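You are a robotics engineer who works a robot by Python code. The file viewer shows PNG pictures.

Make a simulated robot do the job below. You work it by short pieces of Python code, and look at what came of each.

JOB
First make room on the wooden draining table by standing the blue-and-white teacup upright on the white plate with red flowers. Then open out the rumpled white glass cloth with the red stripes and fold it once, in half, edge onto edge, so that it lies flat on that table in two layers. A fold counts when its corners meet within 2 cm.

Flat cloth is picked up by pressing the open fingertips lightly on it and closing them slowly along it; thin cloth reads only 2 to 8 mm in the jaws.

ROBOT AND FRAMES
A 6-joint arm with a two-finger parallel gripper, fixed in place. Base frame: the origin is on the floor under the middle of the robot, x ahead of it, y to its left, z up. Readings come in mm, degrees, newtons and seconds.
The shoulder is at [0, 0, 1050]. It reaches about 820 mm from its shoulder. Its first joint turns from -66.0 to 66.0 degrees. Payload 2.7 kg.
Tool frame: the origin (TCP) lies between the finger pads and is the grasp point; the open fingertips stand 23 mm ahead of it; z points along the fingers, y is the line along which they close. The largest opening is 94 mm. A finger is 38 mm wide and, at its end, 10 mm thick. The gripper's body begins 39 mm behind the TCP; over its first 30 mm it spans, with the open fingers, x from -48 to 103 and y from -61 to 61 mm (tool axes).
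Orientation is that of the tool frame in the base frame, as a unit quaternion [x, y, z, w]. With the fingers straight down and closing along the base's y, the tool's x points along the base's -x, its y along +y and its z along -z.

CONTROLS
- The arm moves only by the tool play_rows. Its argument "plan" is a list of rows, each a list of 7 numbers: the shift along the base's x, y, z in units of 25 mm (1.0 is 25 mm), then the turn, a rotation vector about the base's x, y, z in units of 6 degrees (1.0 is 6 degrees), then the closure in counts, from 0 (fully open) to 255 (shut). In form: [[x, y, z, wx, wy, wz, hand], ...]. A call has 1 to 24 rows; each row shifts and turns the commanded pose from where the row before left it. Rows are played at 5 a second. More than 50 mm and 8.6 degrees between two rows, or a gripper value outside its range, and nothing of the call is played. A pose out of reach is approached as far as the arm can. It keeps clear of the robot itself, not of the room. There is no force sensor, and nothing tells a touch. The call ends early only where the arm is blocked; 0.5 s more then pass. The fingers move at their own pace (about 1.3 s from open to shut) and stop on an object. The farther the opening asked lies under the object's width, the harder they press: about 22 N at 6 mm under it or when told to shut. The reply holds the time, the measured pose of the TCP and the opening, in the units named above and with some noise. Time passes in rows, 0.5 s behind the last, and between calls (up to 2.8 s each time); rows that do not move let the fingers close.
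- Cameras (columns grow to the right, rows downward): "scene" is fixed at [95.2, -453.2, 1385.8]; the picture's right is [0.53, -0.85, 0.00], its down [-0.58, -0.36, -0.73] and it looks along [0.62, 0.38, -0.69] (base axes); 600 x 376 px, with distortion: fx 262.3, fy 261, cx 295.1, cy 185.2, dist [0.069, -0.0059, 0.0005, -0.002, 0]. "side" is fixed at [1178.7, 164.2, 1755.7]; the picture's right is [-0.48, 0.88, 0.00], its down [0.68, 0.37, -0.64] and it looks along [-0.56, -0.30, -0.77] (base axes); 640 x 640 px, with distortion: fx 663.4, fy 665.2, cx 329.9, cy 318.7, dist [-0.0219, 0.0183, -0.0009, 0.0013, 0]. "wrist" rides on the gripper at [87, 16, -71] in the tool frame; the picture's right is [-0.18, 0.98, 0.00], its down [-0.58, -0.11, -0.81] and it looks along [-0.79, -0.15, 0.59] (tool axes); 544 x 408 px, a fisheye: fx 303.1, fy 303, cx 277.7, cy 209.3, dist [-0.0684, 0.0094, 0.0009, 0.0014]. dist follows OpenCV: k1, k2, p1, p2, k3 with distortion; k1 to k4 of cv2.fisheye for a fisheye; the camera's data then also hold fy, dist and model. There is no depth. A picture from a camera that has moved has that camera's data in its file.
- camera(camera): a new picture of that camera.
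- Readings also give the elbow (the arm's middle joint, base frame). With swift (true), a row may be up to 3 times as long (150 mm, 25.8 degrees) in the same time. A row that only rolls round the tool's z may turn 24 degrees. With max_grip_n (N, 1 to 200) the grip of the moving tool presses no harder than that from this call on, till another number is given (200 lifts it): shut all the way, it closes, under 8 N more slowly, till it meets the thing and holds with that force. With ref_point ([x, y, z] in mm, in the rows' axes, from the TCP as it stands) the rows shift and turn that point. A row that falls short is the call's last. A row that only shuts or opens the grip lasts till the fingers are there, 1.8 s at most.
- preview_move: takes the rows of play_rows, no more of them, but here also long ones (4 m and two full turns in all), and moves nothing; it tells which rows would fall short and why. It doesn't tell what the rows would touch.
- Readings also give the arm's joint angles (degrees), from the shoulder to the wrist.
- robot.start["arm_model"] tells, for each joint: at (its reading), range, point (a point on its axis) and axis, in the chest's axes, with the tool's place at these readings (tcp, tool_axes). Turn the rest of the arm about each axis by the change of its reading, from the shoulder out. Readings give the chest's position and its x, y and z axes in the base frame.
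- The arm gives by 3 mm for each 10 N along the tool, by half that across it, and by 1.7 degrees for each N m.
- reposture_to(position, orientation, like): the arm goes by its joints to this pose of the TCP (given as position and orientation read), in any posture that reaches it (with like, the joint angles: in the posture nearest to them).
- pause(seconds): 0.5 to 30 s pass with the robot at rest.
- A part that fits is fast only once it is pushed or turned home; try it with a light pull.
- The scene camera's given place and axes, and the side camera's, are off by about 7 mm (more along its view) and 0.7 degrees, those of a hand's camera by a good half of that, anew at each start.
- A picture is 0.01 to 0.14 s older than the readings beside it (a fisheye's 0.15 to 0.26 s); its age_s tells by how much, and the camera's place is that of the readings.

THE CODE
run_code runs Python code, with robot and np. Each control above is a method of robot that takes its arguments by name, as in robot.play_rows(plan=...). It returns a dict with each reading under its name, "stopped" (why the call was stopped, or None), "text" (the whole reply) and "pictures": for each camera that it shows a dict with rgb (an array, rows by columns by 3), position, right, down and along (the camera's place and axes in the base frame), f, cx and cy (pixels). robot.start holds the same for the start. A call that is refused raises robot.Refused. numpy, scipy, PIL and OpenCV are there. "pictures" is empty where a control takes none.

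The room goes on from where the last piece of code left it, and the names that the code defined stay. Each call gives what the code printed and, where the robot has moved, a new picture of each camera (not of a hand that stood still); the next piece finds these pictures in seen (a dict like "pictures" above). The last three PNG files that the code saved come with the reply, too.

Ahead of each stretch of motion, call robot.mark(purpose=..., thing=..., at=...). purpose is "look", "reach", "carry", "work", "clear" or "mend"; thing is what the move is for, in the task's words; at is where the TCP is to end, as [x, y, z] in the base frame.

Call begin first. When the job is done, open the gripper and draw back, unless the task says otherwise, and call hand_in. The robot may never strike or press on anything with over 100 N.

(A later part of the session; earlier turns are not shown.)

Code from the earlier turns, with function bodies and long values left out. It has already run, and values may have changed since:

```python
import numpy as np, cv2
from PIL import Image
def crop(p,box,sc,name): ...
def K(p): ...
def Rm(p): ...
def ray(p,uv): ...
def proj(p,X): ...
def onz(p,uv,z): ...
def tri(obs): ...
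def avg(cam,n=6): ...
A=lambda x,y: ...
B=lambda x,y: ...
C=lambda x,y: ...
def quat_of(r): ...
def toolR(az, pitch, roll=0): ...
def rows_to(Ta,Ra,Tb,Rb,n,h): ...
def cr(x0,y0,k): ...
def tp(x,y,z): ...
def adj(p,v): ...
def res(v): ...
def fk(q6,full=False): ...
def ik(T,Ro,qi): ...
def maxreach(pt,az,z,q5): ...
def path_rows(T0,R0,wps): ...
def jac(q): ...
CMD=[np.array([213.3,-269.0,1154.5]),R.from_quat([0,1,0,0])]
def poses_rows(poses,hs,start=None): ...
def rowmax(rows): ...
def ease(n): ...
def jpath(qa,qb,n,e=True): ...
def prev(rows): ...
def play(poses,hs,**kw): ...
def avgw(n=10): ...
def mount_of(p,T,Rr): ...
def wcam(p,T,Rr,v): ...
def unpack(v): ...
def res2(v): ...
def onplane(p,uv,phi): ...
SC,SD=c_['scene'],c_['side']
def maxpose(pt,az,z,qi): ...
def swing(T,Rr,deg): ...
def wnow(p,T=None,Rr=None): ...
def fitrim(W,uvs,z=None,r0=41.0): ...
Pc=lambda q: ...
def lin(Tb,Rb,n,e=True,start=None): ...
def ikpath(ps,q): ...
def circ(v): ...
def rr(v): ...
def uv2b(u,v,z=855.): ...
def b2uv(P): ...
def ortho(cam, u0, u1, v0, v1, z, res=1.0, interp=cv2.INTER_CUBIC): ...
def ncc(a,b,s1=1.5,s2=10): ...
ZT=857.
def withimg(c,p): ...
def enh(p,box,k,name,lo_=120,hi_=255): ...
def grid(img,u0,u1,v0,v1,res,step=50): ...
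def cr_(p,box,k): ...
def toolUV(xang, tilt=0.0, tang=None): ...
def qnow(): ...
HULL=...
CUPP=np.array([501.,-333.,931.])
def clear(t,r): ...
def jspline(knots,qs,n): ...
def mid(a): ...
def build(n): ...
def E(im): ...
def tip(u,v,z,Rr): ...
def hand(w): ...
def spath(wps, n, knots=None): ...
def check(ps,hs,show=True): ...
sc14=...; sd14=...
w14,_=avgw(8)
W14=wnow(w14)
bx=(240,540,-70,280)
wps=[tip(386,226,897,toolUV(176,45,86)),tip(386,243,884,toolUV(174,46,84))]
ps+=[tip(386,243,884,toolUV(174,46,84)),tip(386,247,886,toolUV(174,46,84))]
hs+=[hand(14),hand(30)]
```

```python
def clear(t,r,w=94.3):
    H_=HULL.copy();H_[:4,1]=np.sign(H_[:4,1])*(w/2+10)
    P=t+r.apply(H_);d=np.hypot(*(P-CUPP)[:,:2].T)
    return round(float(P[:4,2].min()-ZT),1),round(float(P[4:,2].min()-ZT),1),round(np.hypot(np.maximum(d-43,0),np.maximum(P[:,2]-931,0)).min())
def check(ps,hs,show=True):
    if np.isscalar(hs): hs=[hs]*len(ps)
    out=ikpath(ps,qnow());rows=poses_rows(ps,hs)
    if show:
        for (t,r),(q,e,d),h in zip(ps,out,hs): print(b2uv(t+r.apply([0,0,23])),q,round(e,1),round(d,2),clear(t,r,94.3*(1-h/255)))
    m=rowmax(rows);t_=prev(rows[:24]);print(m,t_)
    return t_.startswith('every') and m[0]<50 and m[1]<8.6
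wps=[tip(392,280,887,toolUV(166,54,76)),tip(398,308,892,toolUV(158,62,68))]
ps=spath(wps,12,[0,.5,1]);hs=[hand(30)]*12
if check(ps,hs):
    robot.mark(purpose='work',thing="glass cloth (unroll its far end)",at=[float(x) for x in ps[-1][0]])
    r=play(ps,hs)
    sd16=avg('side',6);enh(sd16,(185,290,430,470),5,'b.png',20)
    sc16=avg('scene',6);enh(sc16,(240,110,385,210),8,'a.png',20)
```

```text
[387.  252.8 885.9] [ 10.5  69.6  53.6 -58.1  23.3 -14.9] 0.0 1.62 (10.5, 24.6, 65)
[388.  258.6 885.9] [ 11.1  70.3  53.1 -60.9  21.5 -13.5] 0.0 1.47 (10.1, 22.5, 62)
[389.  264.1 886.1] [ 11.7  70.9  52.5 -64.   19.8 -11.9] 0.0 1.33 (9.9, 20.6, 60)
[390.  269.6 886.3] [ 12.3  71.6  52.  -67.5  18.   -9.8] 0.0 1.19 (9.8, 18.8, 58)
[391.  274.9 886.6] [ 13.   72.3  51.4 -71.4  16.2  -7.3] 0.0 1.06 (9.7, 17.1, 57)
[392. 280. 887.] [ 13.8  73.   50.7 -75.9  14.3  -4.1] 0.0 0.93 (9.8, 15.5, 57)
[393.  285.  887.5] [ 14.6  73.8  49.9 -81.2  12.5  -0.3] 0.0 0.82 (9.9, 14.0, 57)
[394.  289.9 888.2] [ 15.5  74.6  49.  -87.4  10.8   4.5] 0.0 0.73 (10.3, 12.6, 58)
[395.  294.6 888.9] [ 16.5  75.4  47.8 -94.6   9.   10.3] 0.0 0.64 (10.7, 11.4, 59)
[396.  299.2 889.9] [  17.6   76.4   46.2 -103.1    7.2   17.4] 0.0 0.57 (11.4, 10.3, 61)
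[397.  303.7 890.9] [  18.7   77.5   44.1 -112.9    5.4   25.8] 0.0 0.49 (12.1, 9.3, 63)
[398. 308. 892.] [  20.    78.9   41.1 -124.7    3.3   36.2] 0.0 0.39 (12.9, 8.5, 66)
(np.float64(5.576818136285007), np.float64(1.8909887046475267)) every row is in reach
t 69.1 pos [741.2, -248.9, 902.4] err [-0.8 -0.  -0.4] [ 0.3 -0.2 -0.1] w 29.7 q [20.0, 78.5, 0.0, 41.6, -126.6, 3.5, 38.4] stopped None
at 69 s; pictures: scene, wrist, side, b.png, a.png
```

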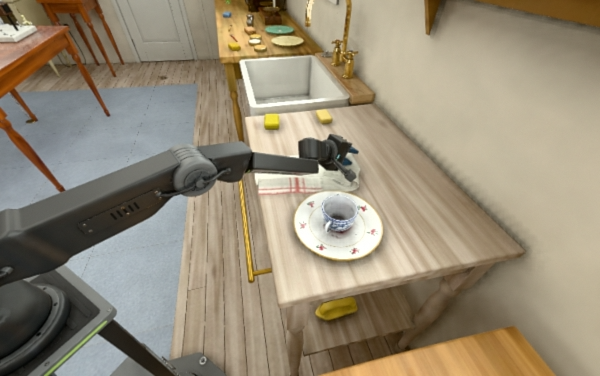

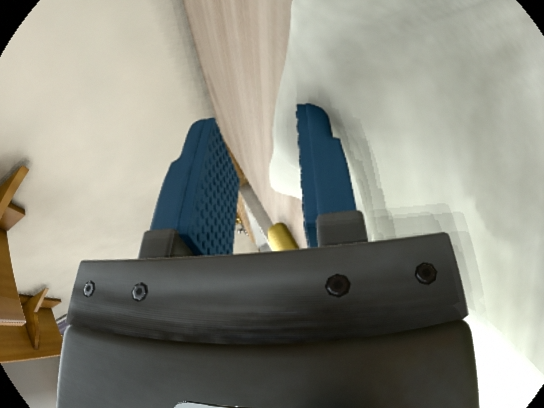

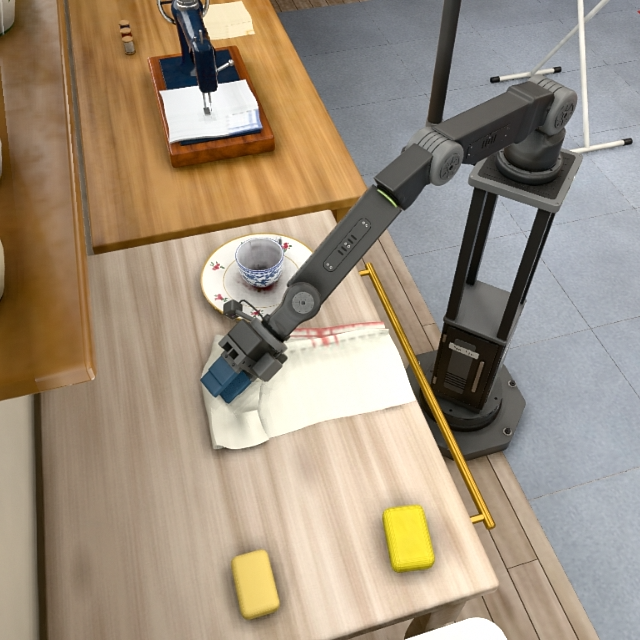

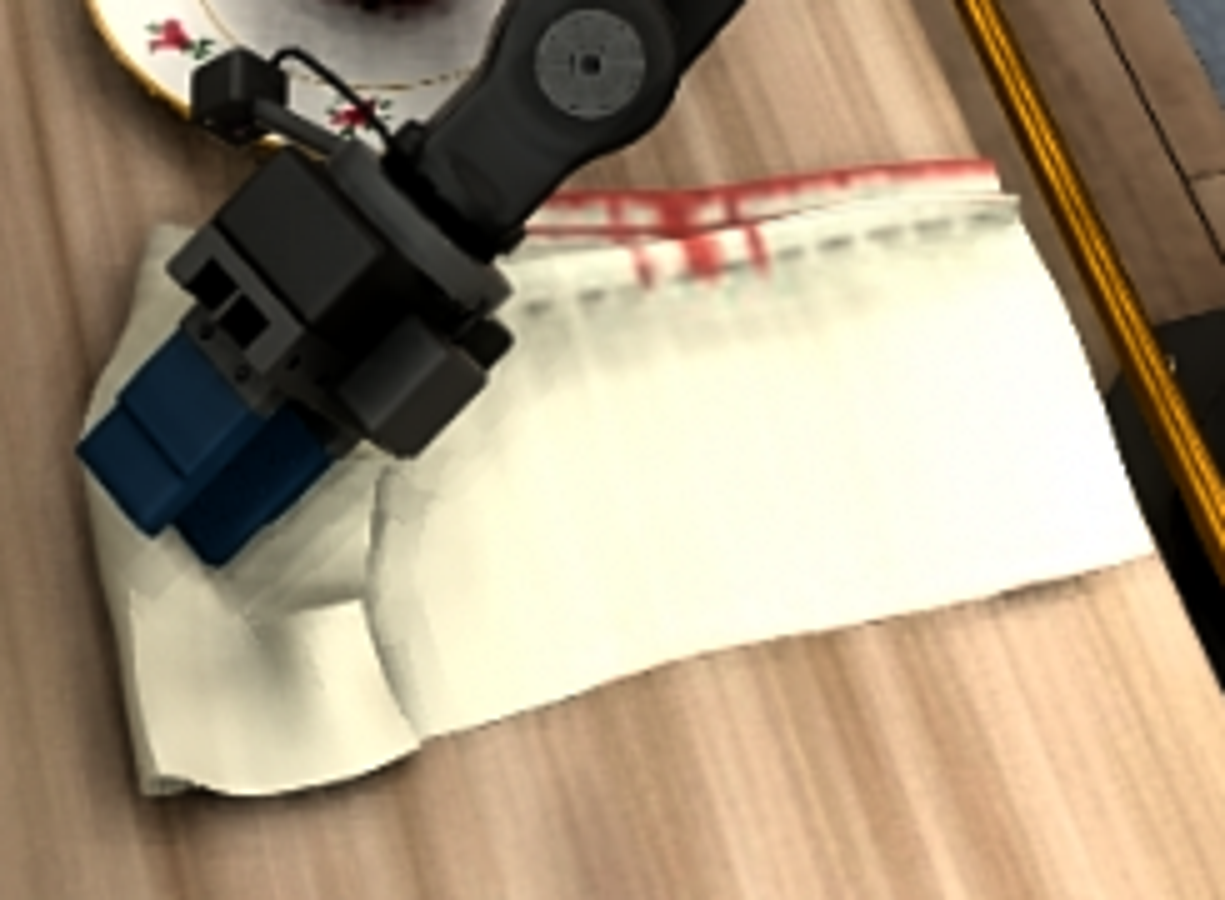

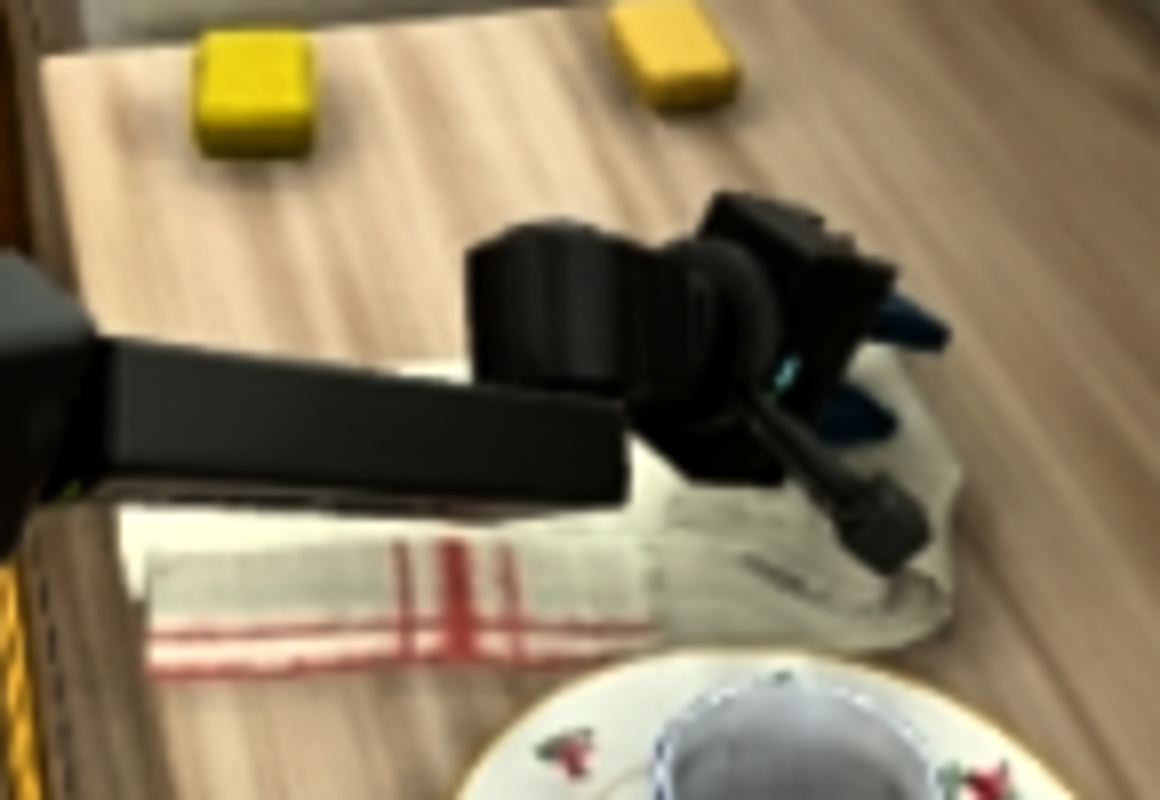

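```python
qc,_=ik(CMD[0],CMD[1],qnow())
q1,e=ik(*tip(394,290,935,toolUV(163,57,73)),np.array([14,68,50,-80,14,0.]));print(qc,q1,e)
q2,e=ik(*tip(360,170,985,toolUV(205,28,85)),np.array([8,50,60,-20,50,-15.]));print(q2,e)
q3,e=ik(*tip(335,45,975,toolUV(270)),np.array([6,40,70,0,70,40.]));print(q3,e)
qs=jspline([0,.22,.58,1],[qc,q1,q2,q3],22);ps=[fk(q) for q in qs];hs=list(np.linspace(hand(30),0,23)[1:]);hs[:4]=[hand(30)]*4
if check(ps,hs):
    robot.mark(purpose='reach',thing="glass cloth (its red edge)",at=[float(x) for x in tip(305,80,860,toolUV(270))[0]])
    r=play(ps,hs)
def survey(bx=(240,540,-40,370),z=860,res=.6,cams=('side','scene','wrist')):
    global SV
    SV={'side':withimg(SD,avg('side',8)),'scene':withimg(SC,avg('scene',8)),'wrist':wnow(avgw(8)[0])}
    Image.fromarray(np.hstack([grid(E(ortho(SV[c],*bx,z,res)),*bx,res) for c in cams])).save('a.png')
survey();enh(SV['side'],(185,290,430,470),5,'b.png',40);enh(SV['wrist'],(100,0,460,270),3.5,'c.png',40)
```

```text
[  20.    78.9   41.1 -124.7    3.3   36.2] [ 14.3  69.5  50.3 -71.1  12.1 -11.7] 1.4997894462304464e-13
[  8.1  50.3  61.2 -20.2  46.  -16.8] 1.8656168101408644e-13
[ 7.1 42.  71.   0.  67.  38. ] 4.3336946584483056e-13
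[401.3 305.9 903.4] [  18.7   77.1   43.2 -112.1    4.5   22.7] 0.0 0.42 (23.9, 19.9, 68)
[401.6 303.4 913.3] [  17.4   75.2   45.2 -100.     6.     9.8] 0.0 0.46 (33.5, 30.1, 70)
[399.7 299.9 921.7] [ 16.3  73.3  47.1 -88.7   7.9  -1.1] 0.0 0.52 (41.9, 39.7, 71)
[396.8 295.1 929. ] [ 15.2  71.3  48.9 -78.6  10.1  -8.8] 0.0 0.62 (49.8, 49.5, 71)
[393.4 288.9 936.2] [ 14.2  69.2  50.5 -69.7  12.6 -12. ] 0.0 0.77 (52.0, 60.2, 69)
[389.  281.3 945.2] [ 13.2  66.8  52.1 -61.6  15.8 -13.1] 0.0 1.02 (59.1, 70.5, 70)
[383.6 271.1 955. ] [ 12.2  64.1  53.6 -53.7  19.9 -14.2] 0.0 1.37 (67.9, 83.2, 71)
[378.  257.5 964.2] [ 11.2  61.4  55.  -46.2  24.6 -15. ] 0.0 1.81 (76.9, 97.1, 74)
[373.1 240.9 972.1] [ 10.3  58.6  56.4 -39.3  29.6 -15.7] 0.0 2.29 (85.5, 111.2, 84)
[369.  221.9 978.5] [  9.5  55.9  57.7 -33.1  34.6 -16.2] 0.0 2.77 (93.3, 124.7, 99)
[365.7 202.  983. ] [  8.8  53.5  59.  -27.6  39.3 -16.6] 0.0 3.23 (99.7, 136.6, 112)
[362.6 182.9 985.2] [  8.3  51.5  60.2 -23.   43.5 -16.8] 0.0 3.63 (104.3, 145.9, 123)
[359.2 166.3 984.7] [  8.1  50.   61.4 -19.4  46.8 -16.8] 0.0 3.95 (106.0, 151.6, 132)
[356.1 150.4 983.5] [  7.9  48.7  62.6 -16.1  49.7 -15.5] 0.0 4.23 (107.3, 156.4, 130)
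[353.7 134.3 982.9] [  7.7  47.4  63.8 -13.   52.5 -12.6] 0.0 4.49 (109.5, 161.7, 125)
[351.7 118.3 982.6] [  7.6  46.2  64.9 -10.   55.2  -8.3] 0.0 4.72 (112.4, 167.3, 121)
[349.9 102.8 982.4] [ 7.4 45.1 66.  -7.2 57.7 -2.8] 0.0 4.93 (115.6, 172.7, 121)
[348.1  88.2 982.2] [ 7.3 44.1 67.1 -4.8 60.   3.9] 0.0 5.12 (118.7, 177.6, 123)
[345.9  74.8 981.6] [ 7.2 43.3 68.1 -2.8 62.2 11.4] 0.0 5.28 (121.1, 181.4, 129)
[343.2  62.9 980.4] [ 7.2 42.6 69.1 -1.3 64.  19.8] 0.0 5.41 (121.7, 182.8, 127)
[339.6  52.9 978.3] [ 7.1 42.2 70.1 -0.3 65.7 28.7] 0.0 5.52 (120.0, 181.5, 127)
[335.  45. 975.] [ 7.1 42.  71.   0.  67.  38. ] 0.0 5.61 (118.0, 180.0, 129)
(np.float64(19.563520861562658), np.float64(9.664851325525964)) every row is in reach
at 69 s; pictures: scene, wrist, side, a.png, b.png, c.png
```

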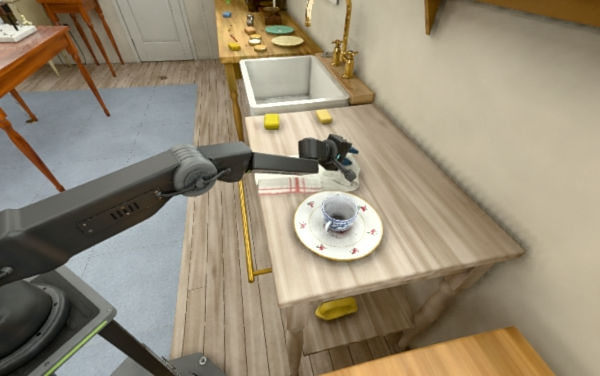

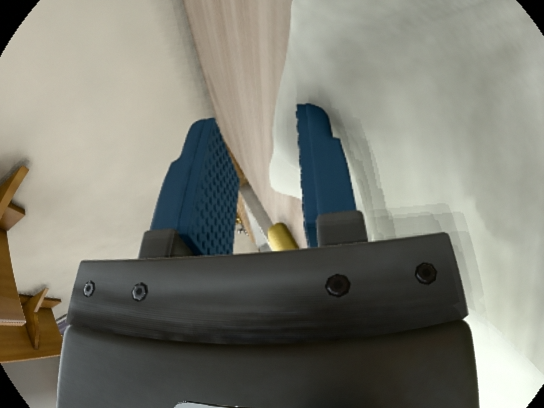

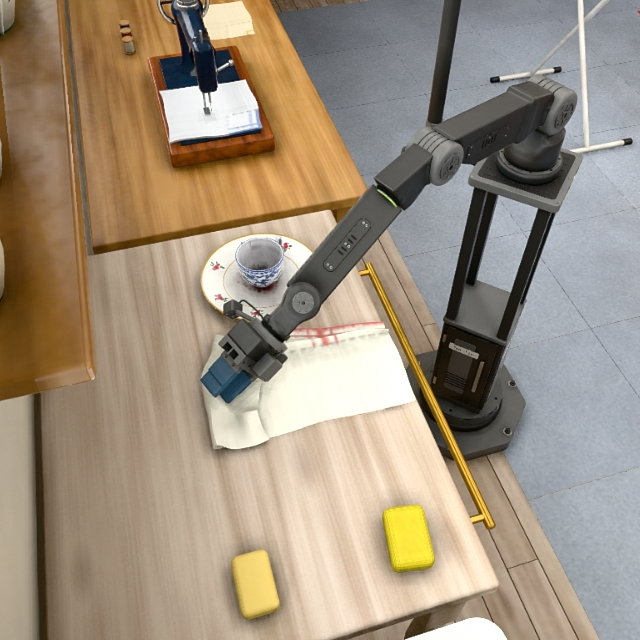

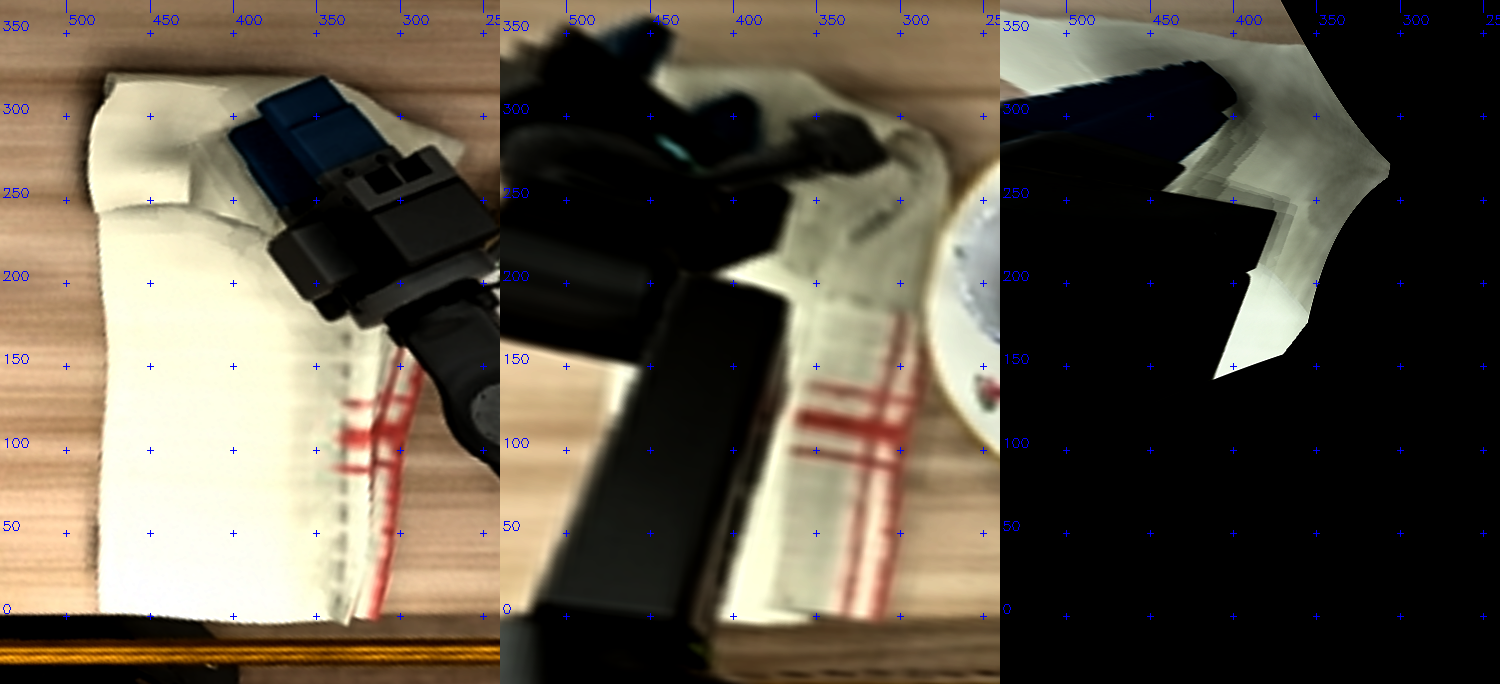

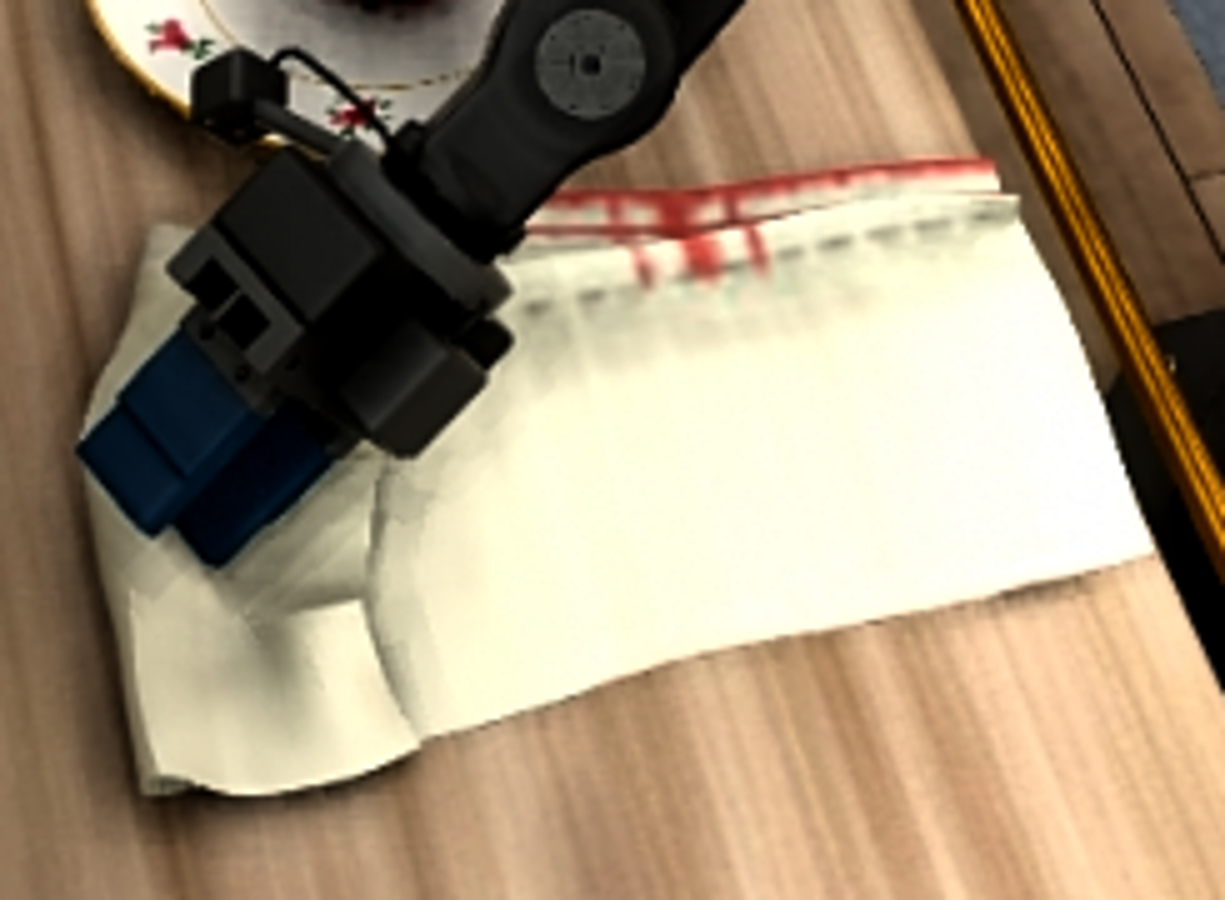

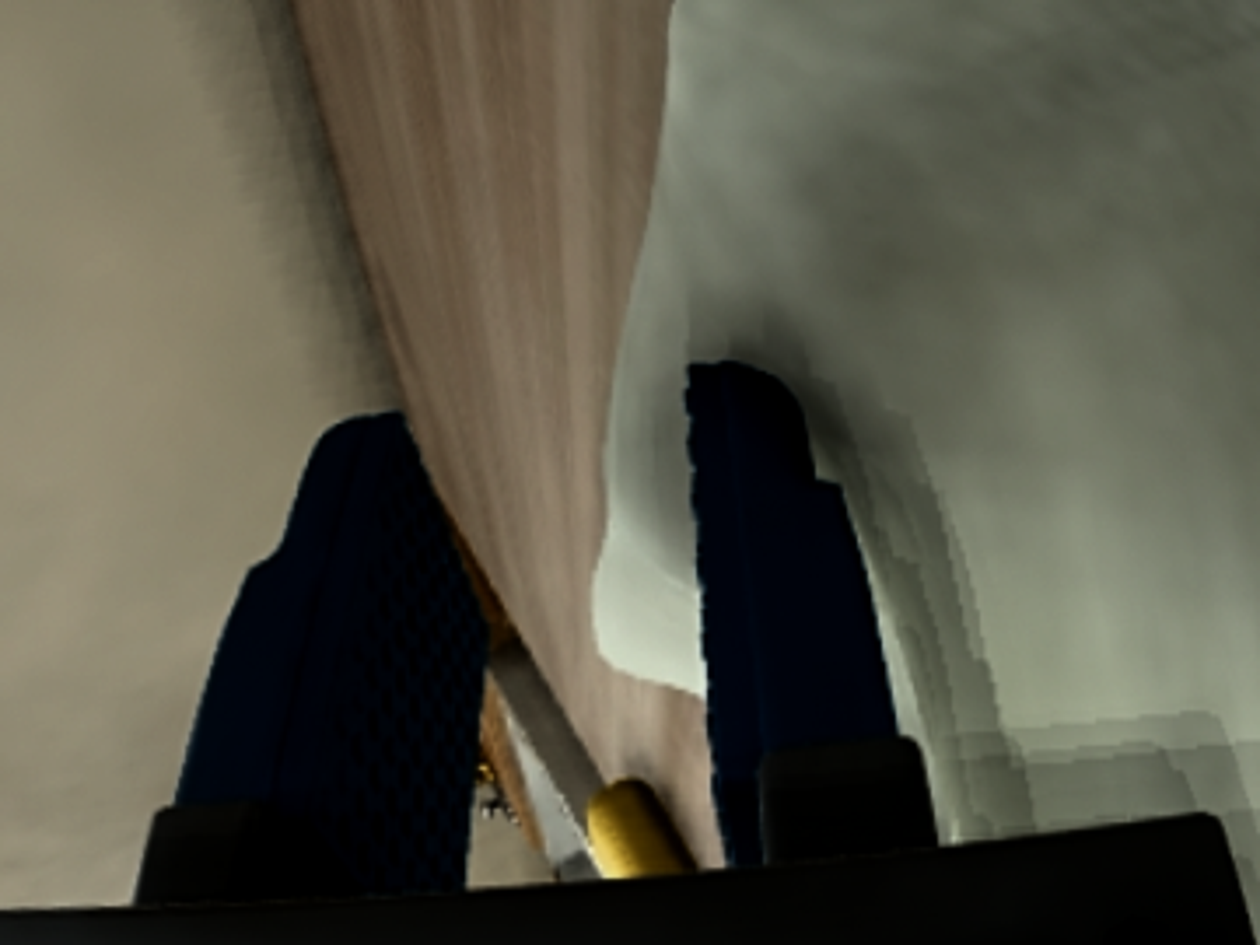

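```python
q2,e=ik(*tip(360,170,985,toolUV(212,28,85)),np.array([8,50,60,-20,50,-10.]))
qs=jspline([0,.2,.56,1],[qc,q1,q2,q3],24);ps=[fk(q) for q in qs];hs=list(np.linspace(hand(30),0,25)[1:]);hs[:4]=[hand(30)]*4
if check(ps,hs,False):
    robot.mark(purpose='reach',thing="glass cloth (its red edge)",at=[float(x) for x in tip(305,80,860,toolUV(270))[0]])
    r=play(ps,hs)
    survey();enh(SV['side'],(185,290,430,470),5,'b.png',40);enh(SV['wrist'],(100,0,460,270),3.5,'c.png',40)
```

```text
(np.float64(17.880703569929096), np.float64(7.596398935562547)) every row is in reach
t 74.6 pos [530.7, -114.5, 998.2] err [0.3 0.6 0.2] [-0.2  0.1 -0.3] w 91.4 q [7.1, 41.9, 0.0, 71.1, -0.1, 67.1, 38.4] stopped None
at 75 s; pictures: scene, wrist, side, a.png, b.png, c.png
```

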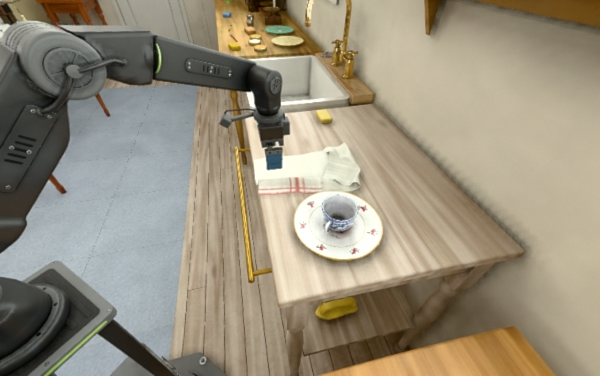

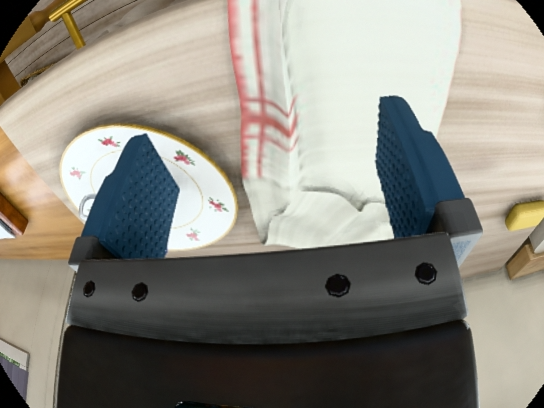

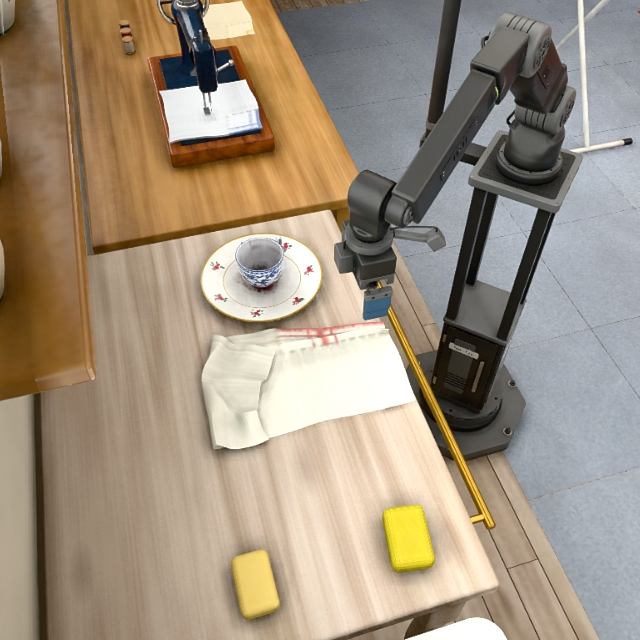

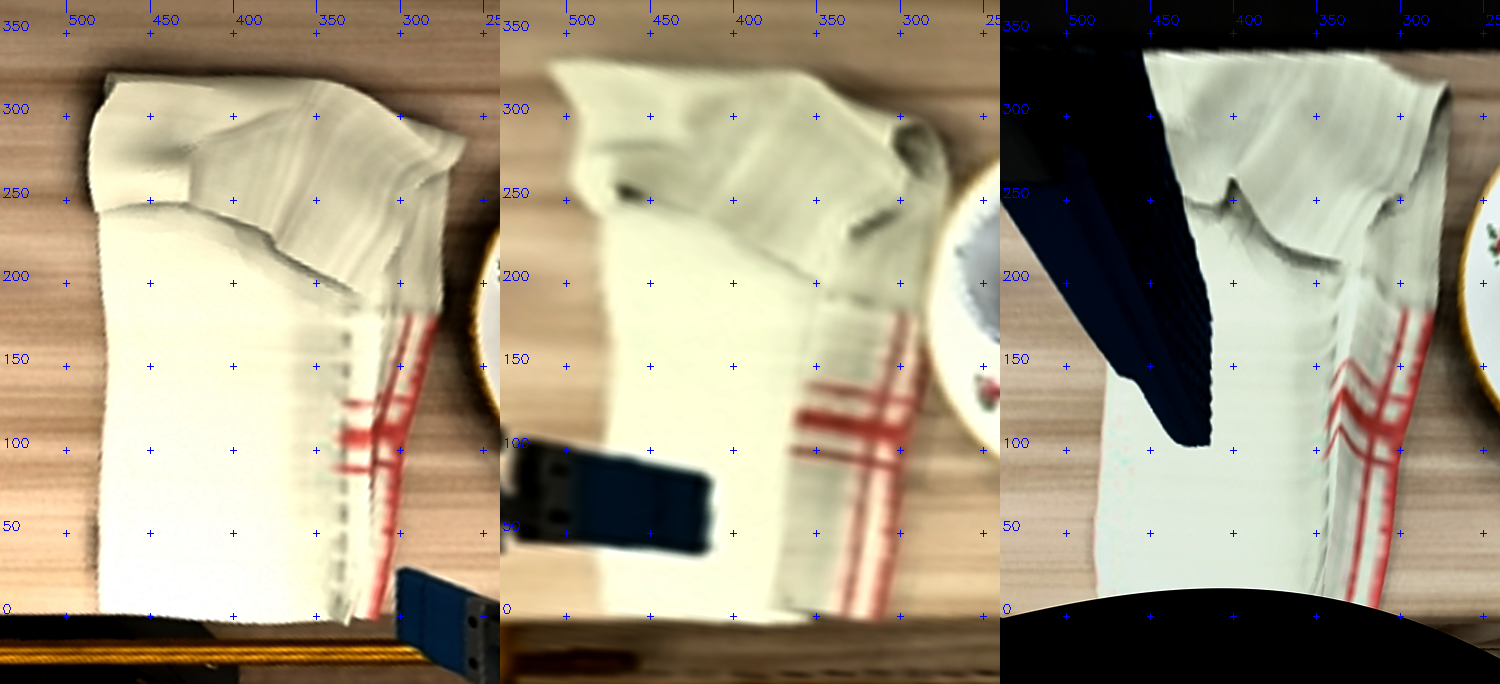

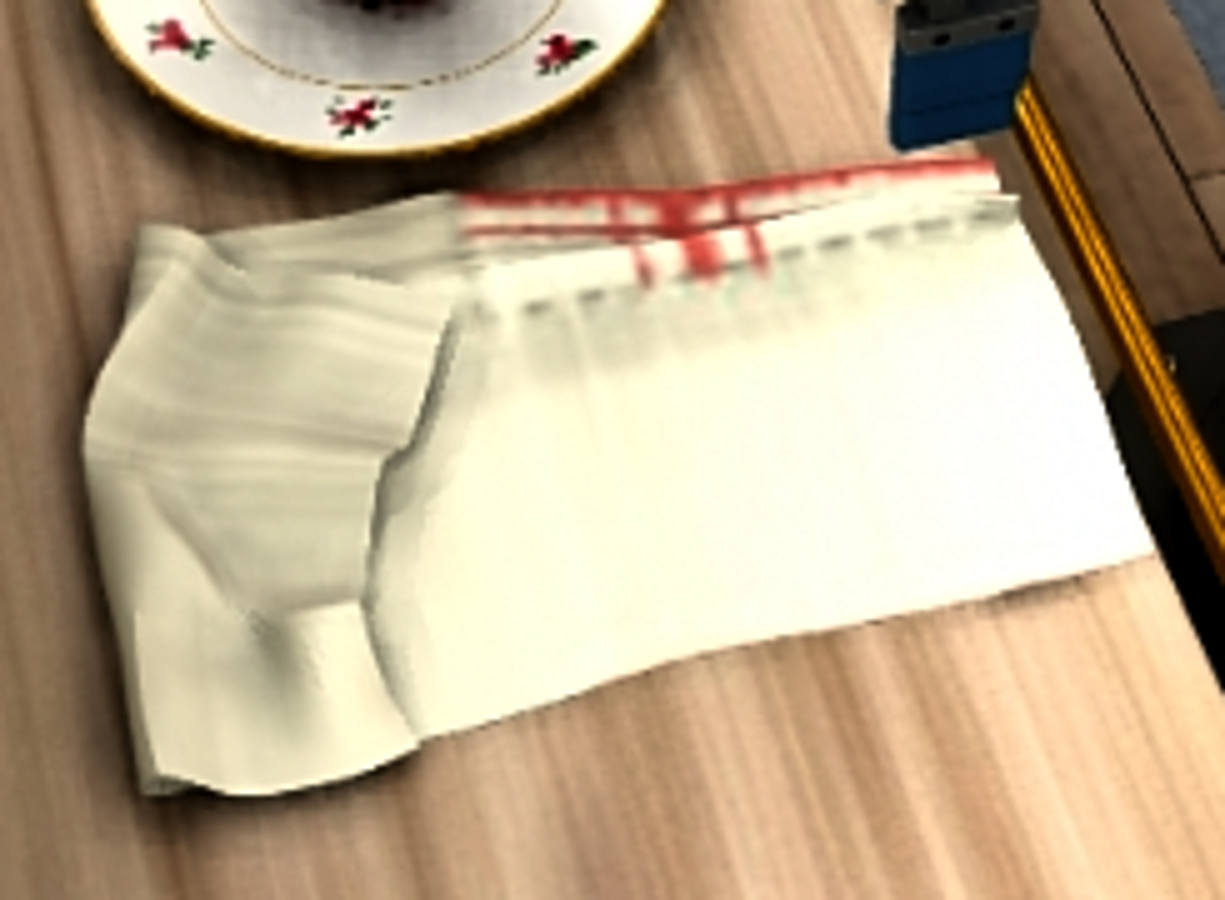

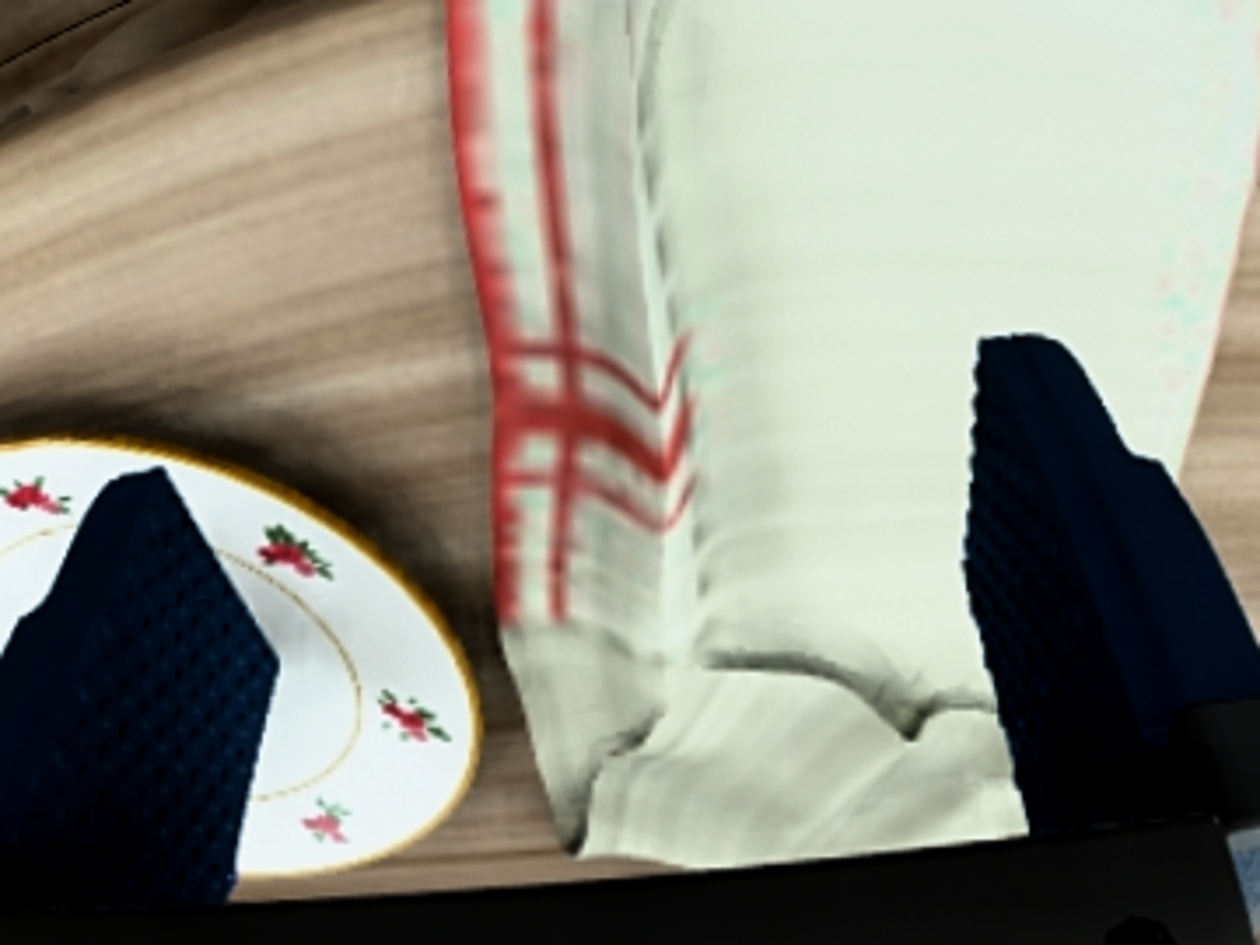

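```python
s5=cr(185,290,5);w35=cr(100,0,3.5)
enh(SV['scene'],(290,135,370,200),14,'a.png',60)
enh(SV['wrist'],(240,160,400,255),8,'c.png',90)
for k,o in {'A':[(SV['side'],s5(463,292)),(SV['wrist'],w35(690,668))],'kink':[(SV['side'],s5(383,462)),(SV['wrist'],w35(910,740))],
 'kink2':[(SV['side'],s5(410,445)),(SV['wrist'],w35(835,680))],
 'fold red end':[(SV['side'],s5(145,225)),(SV['wrist'],w35(580,855))],
 'crest':[(SV['side'],s5(700,240)),(SV['wrist'],w35(668,470))],'red edge':[(SV['side'],s5(675,190)),(SV['wrist'],w35(495,415))],'red end':[(SV['side'],s5(462,195)),(SV['wrist'],w35(500,622))]}.items():
    X,rs=tri(o);print(k,b2uv(X),rs)
```

```text
A [332.9 191.  877.9] [array([0.1, 0.1]), array([-0.2,  0.2])]
kink [395.  231.6 882.3] [array([0.4, 0.5]), array([-0.6,  0.7])]
kink2 [375.5 220.8 862.9] [array([-0.4, -0.5]), array([ 0.7, -0.7])]
fold red end [280.1 286.4 880.1] [array([0.5, 1.2]), array([-1.3,  1.2])]
crest [338.9 112.1 886.2] [array([-0.3, -0.4]), array([ 0.7, -0.7])]
red edge [298.1 108.3 861.6] [array([0.1, 0.1]), array([-0.2,  0.2])]
red end [280.5 179.4 862.5] [array([0.1, 0.1]), array([-0.2,  0.2])]
at 75 s; pictures: a.png, c.png
```

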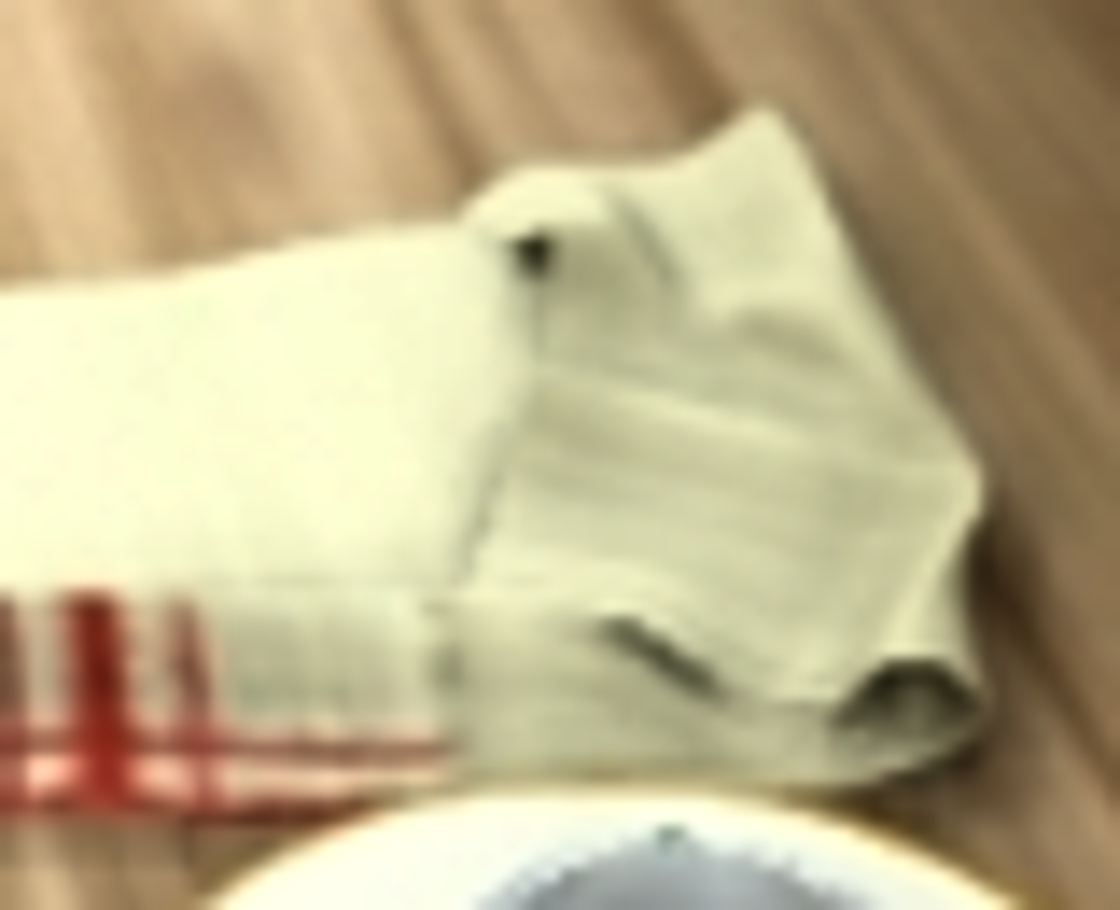

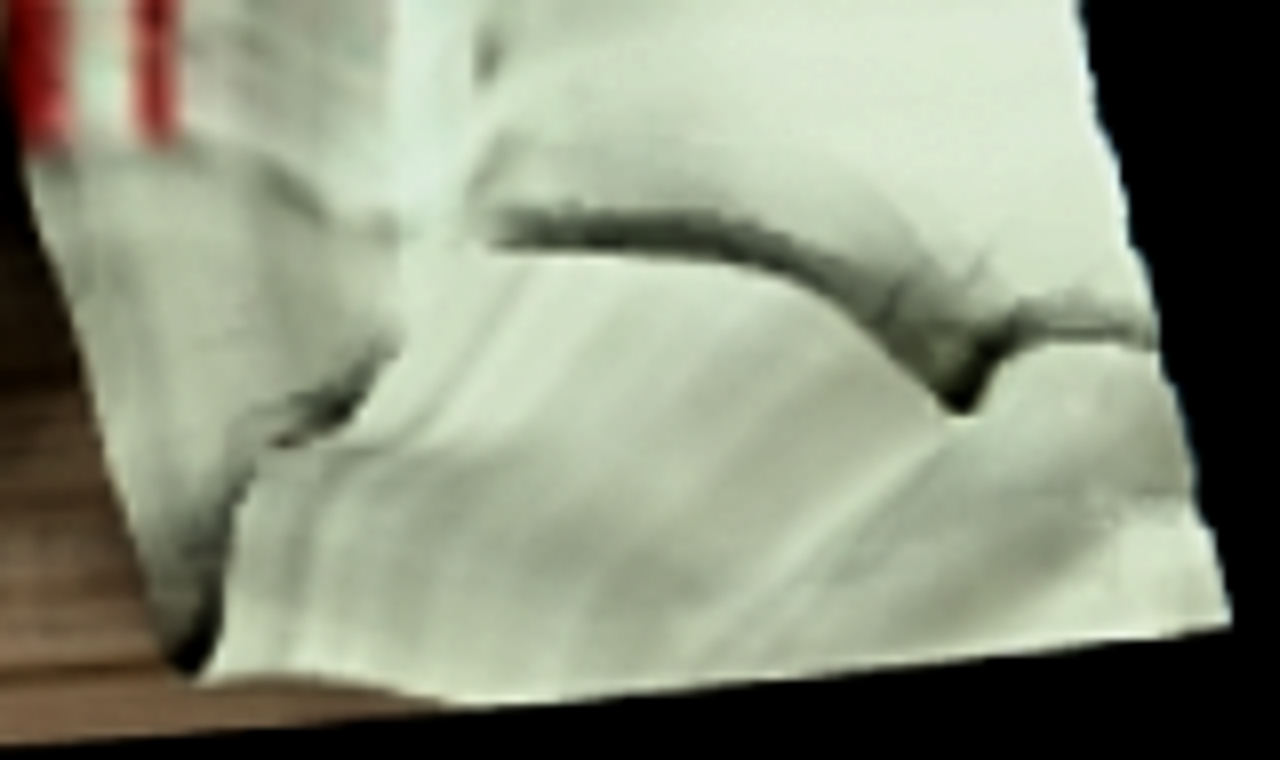

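```python
qc,_=ik(CMD[0],CMD[1],qnow())
RK=toolUV(90,45,90)
qK,e=ik(*tip(405,212,922,RK),np.array([8,60,65,-60,27,-100.]));print(qc,qK,e)
qs=jspline([0,.5,1],[qc,(qc+qK)/2+[0,-4,2,0,0,0],qK],24);ps=[fk(q) for q in qs];hs=list(np.linspace(0,hand(72),25)[1:])
if check(ps,hs):
    robot.mark(purpose='reach',thing="glass cloth (turned-back far edge)",at=[float(x) for x in tip(405,250,880,RK)[0]])
    r=play(ps,hs)
    survey();enh(SV['wrist'],(100,0,460,270),3.5,'c.png',60)
```

```text
[ 7.1 42.  71.   0.  67.  38. ] [  5.5  63.   58.7 -55.   33.3 -99.7] 2.7866129892537125e-13
[333.8  54.  975.7] [ 7.  42.2 70.8 -2.3 65.6 32.2] 0.0 5.53 (116.9, 178.4, 121)
[333.   62.9 976.3] [ 7.  42.6 70.6 -4.6 64.2 26.5] 0.0 5.44 (115.3, 176.1, 117)
[332.5  71.9 976.7] [ 6.9 42.9 70.3 -6.9 62.8 20.8] 0.0 5.35 (113.3, 173.3, 114)
[332.3  80.8 977. ] [ 6.8 43.4 70.  -9.2 61.4 15. ] 0.0 5.25 (111.1, 170.2, 114)
[332.6  89.6 977.2] [  6.8  43.9  69.7 -11.5  60.    9.3] 0.0 5.15 (108.7, 166.9, 109)
[333.2  98.3 977.3] [  6.7  44.4  69.3 -13.7  58.6   3.6] 0.0 5.04 (106.3, 163.4, 106)
[334.1 106.8 977.3] [  6.7  45.   69.  -16.   57.2  -2.2] 0.0 4.93 (104.0, 160.0, 106)
[335.4 115.3 977.2] [  6.6  45.7  68.6 -18.3  55.8  -7.9] 0.0 4.82 (101.9, 156.7, 109)
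[337.2 123.5 977. ] [  6.5  46.3  68.2 -20.6  54.4 -13.7] 0.0 4.7 (100.0, 153.7, 114)
[339.2 131.5 976.8] [  6.5  47.   67.7 -22.9  53.  -19.4] 0.0 4.58 (98.6, 151.1, 121)
[341.7 139.3 976.6] [  6.4  47.8  67.3 -25.2  51.6 -25.1] 0.0 4.46 (97.4, 148.8, 129)
[344.6 146.9 976.3] [  6.3  48.5  66.8 -27.5  50.2 -30.9] 0.0 4.33 (94.9, 144.3, 138)
[347.8 154.2 975.6] [  6.3  49.3  66.4 -29.8  48.8 -36.6] 0.0 4.2 (92.3, 139.8, 136)
[351.4 161.3 974.3] [  6.2  50.2  65.8 -32.1  47.4 -42.3] 0.0 4.07 (89.4, 135.0, 132)
[355.4 168.1 972.2] [  6.1  51.2  65.3 -34.4  46.  -48.1] 0.0 3.93 (86.3, 130.1, 127)
[359.8 174.6 969.4] [  6.1  52.2  64.7 -36.7  44.6 -53.8] 0.0 3.79 (83.1, 125.1, 123)
[364.5 180.7 965.9] [  6.   53.4  64.  -38.9  43.2 -59.6] 0.0 3.65 (79.6, 120.1, 121)
[369.5 186.5 961.7] [  5.9  54.6  63.3 -41.2  41.7 -65.3] 0.0 3.5 (76.1, 115.2, 121)
[374.9 191.9 956.8] [  5.9  55.8  62.6 -43.5  40.3 -71. ] 0.0 3.35 (72.4, 110.5, 124)
[380.5 196.9 951.2] [  5.8  57.2  61.9 -45.8  38.9 -76.8] 0.0 3.21 (68.6, 105.9, 128)
[386.3 201.4 944.9] [  5.7  58.6  61.1 -48.1  37.5 -82.5] 0.0 3.06 (64.6, 101.5, 133)
[392.4 205.4 937.9] [  5.7  60.   60.3 -50.4  36.1 -88.2] 0.0 2.91 (60.5, 97.2, 137)
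[398.6 209.  930.3] [  5.6  61.5  59.5 -52.7  34.7 -94. ] 0.0 2.75 (56.2, 88.5, 142)
[405. 212. 922.] [  5.5  63.   58.7 -55.   33.3 -99.7] 0.0 2.6 (51.6, 79.8, 142)
(np.float64(10.794931269756798), np.float64(8.101115863476918)) every row is in reach
t 80.0 pos [687.4, -171.9, 938.7] err [1.  0.5 0.4] [ 0.  -0.1 -0.2] w 72.4 q [5.6, 62.9, 0.0, 59.0, -55.5, 33.1, -99.0] stopped None
at 80 s; pictures: scene, wrist, side, a.png, c.png
```

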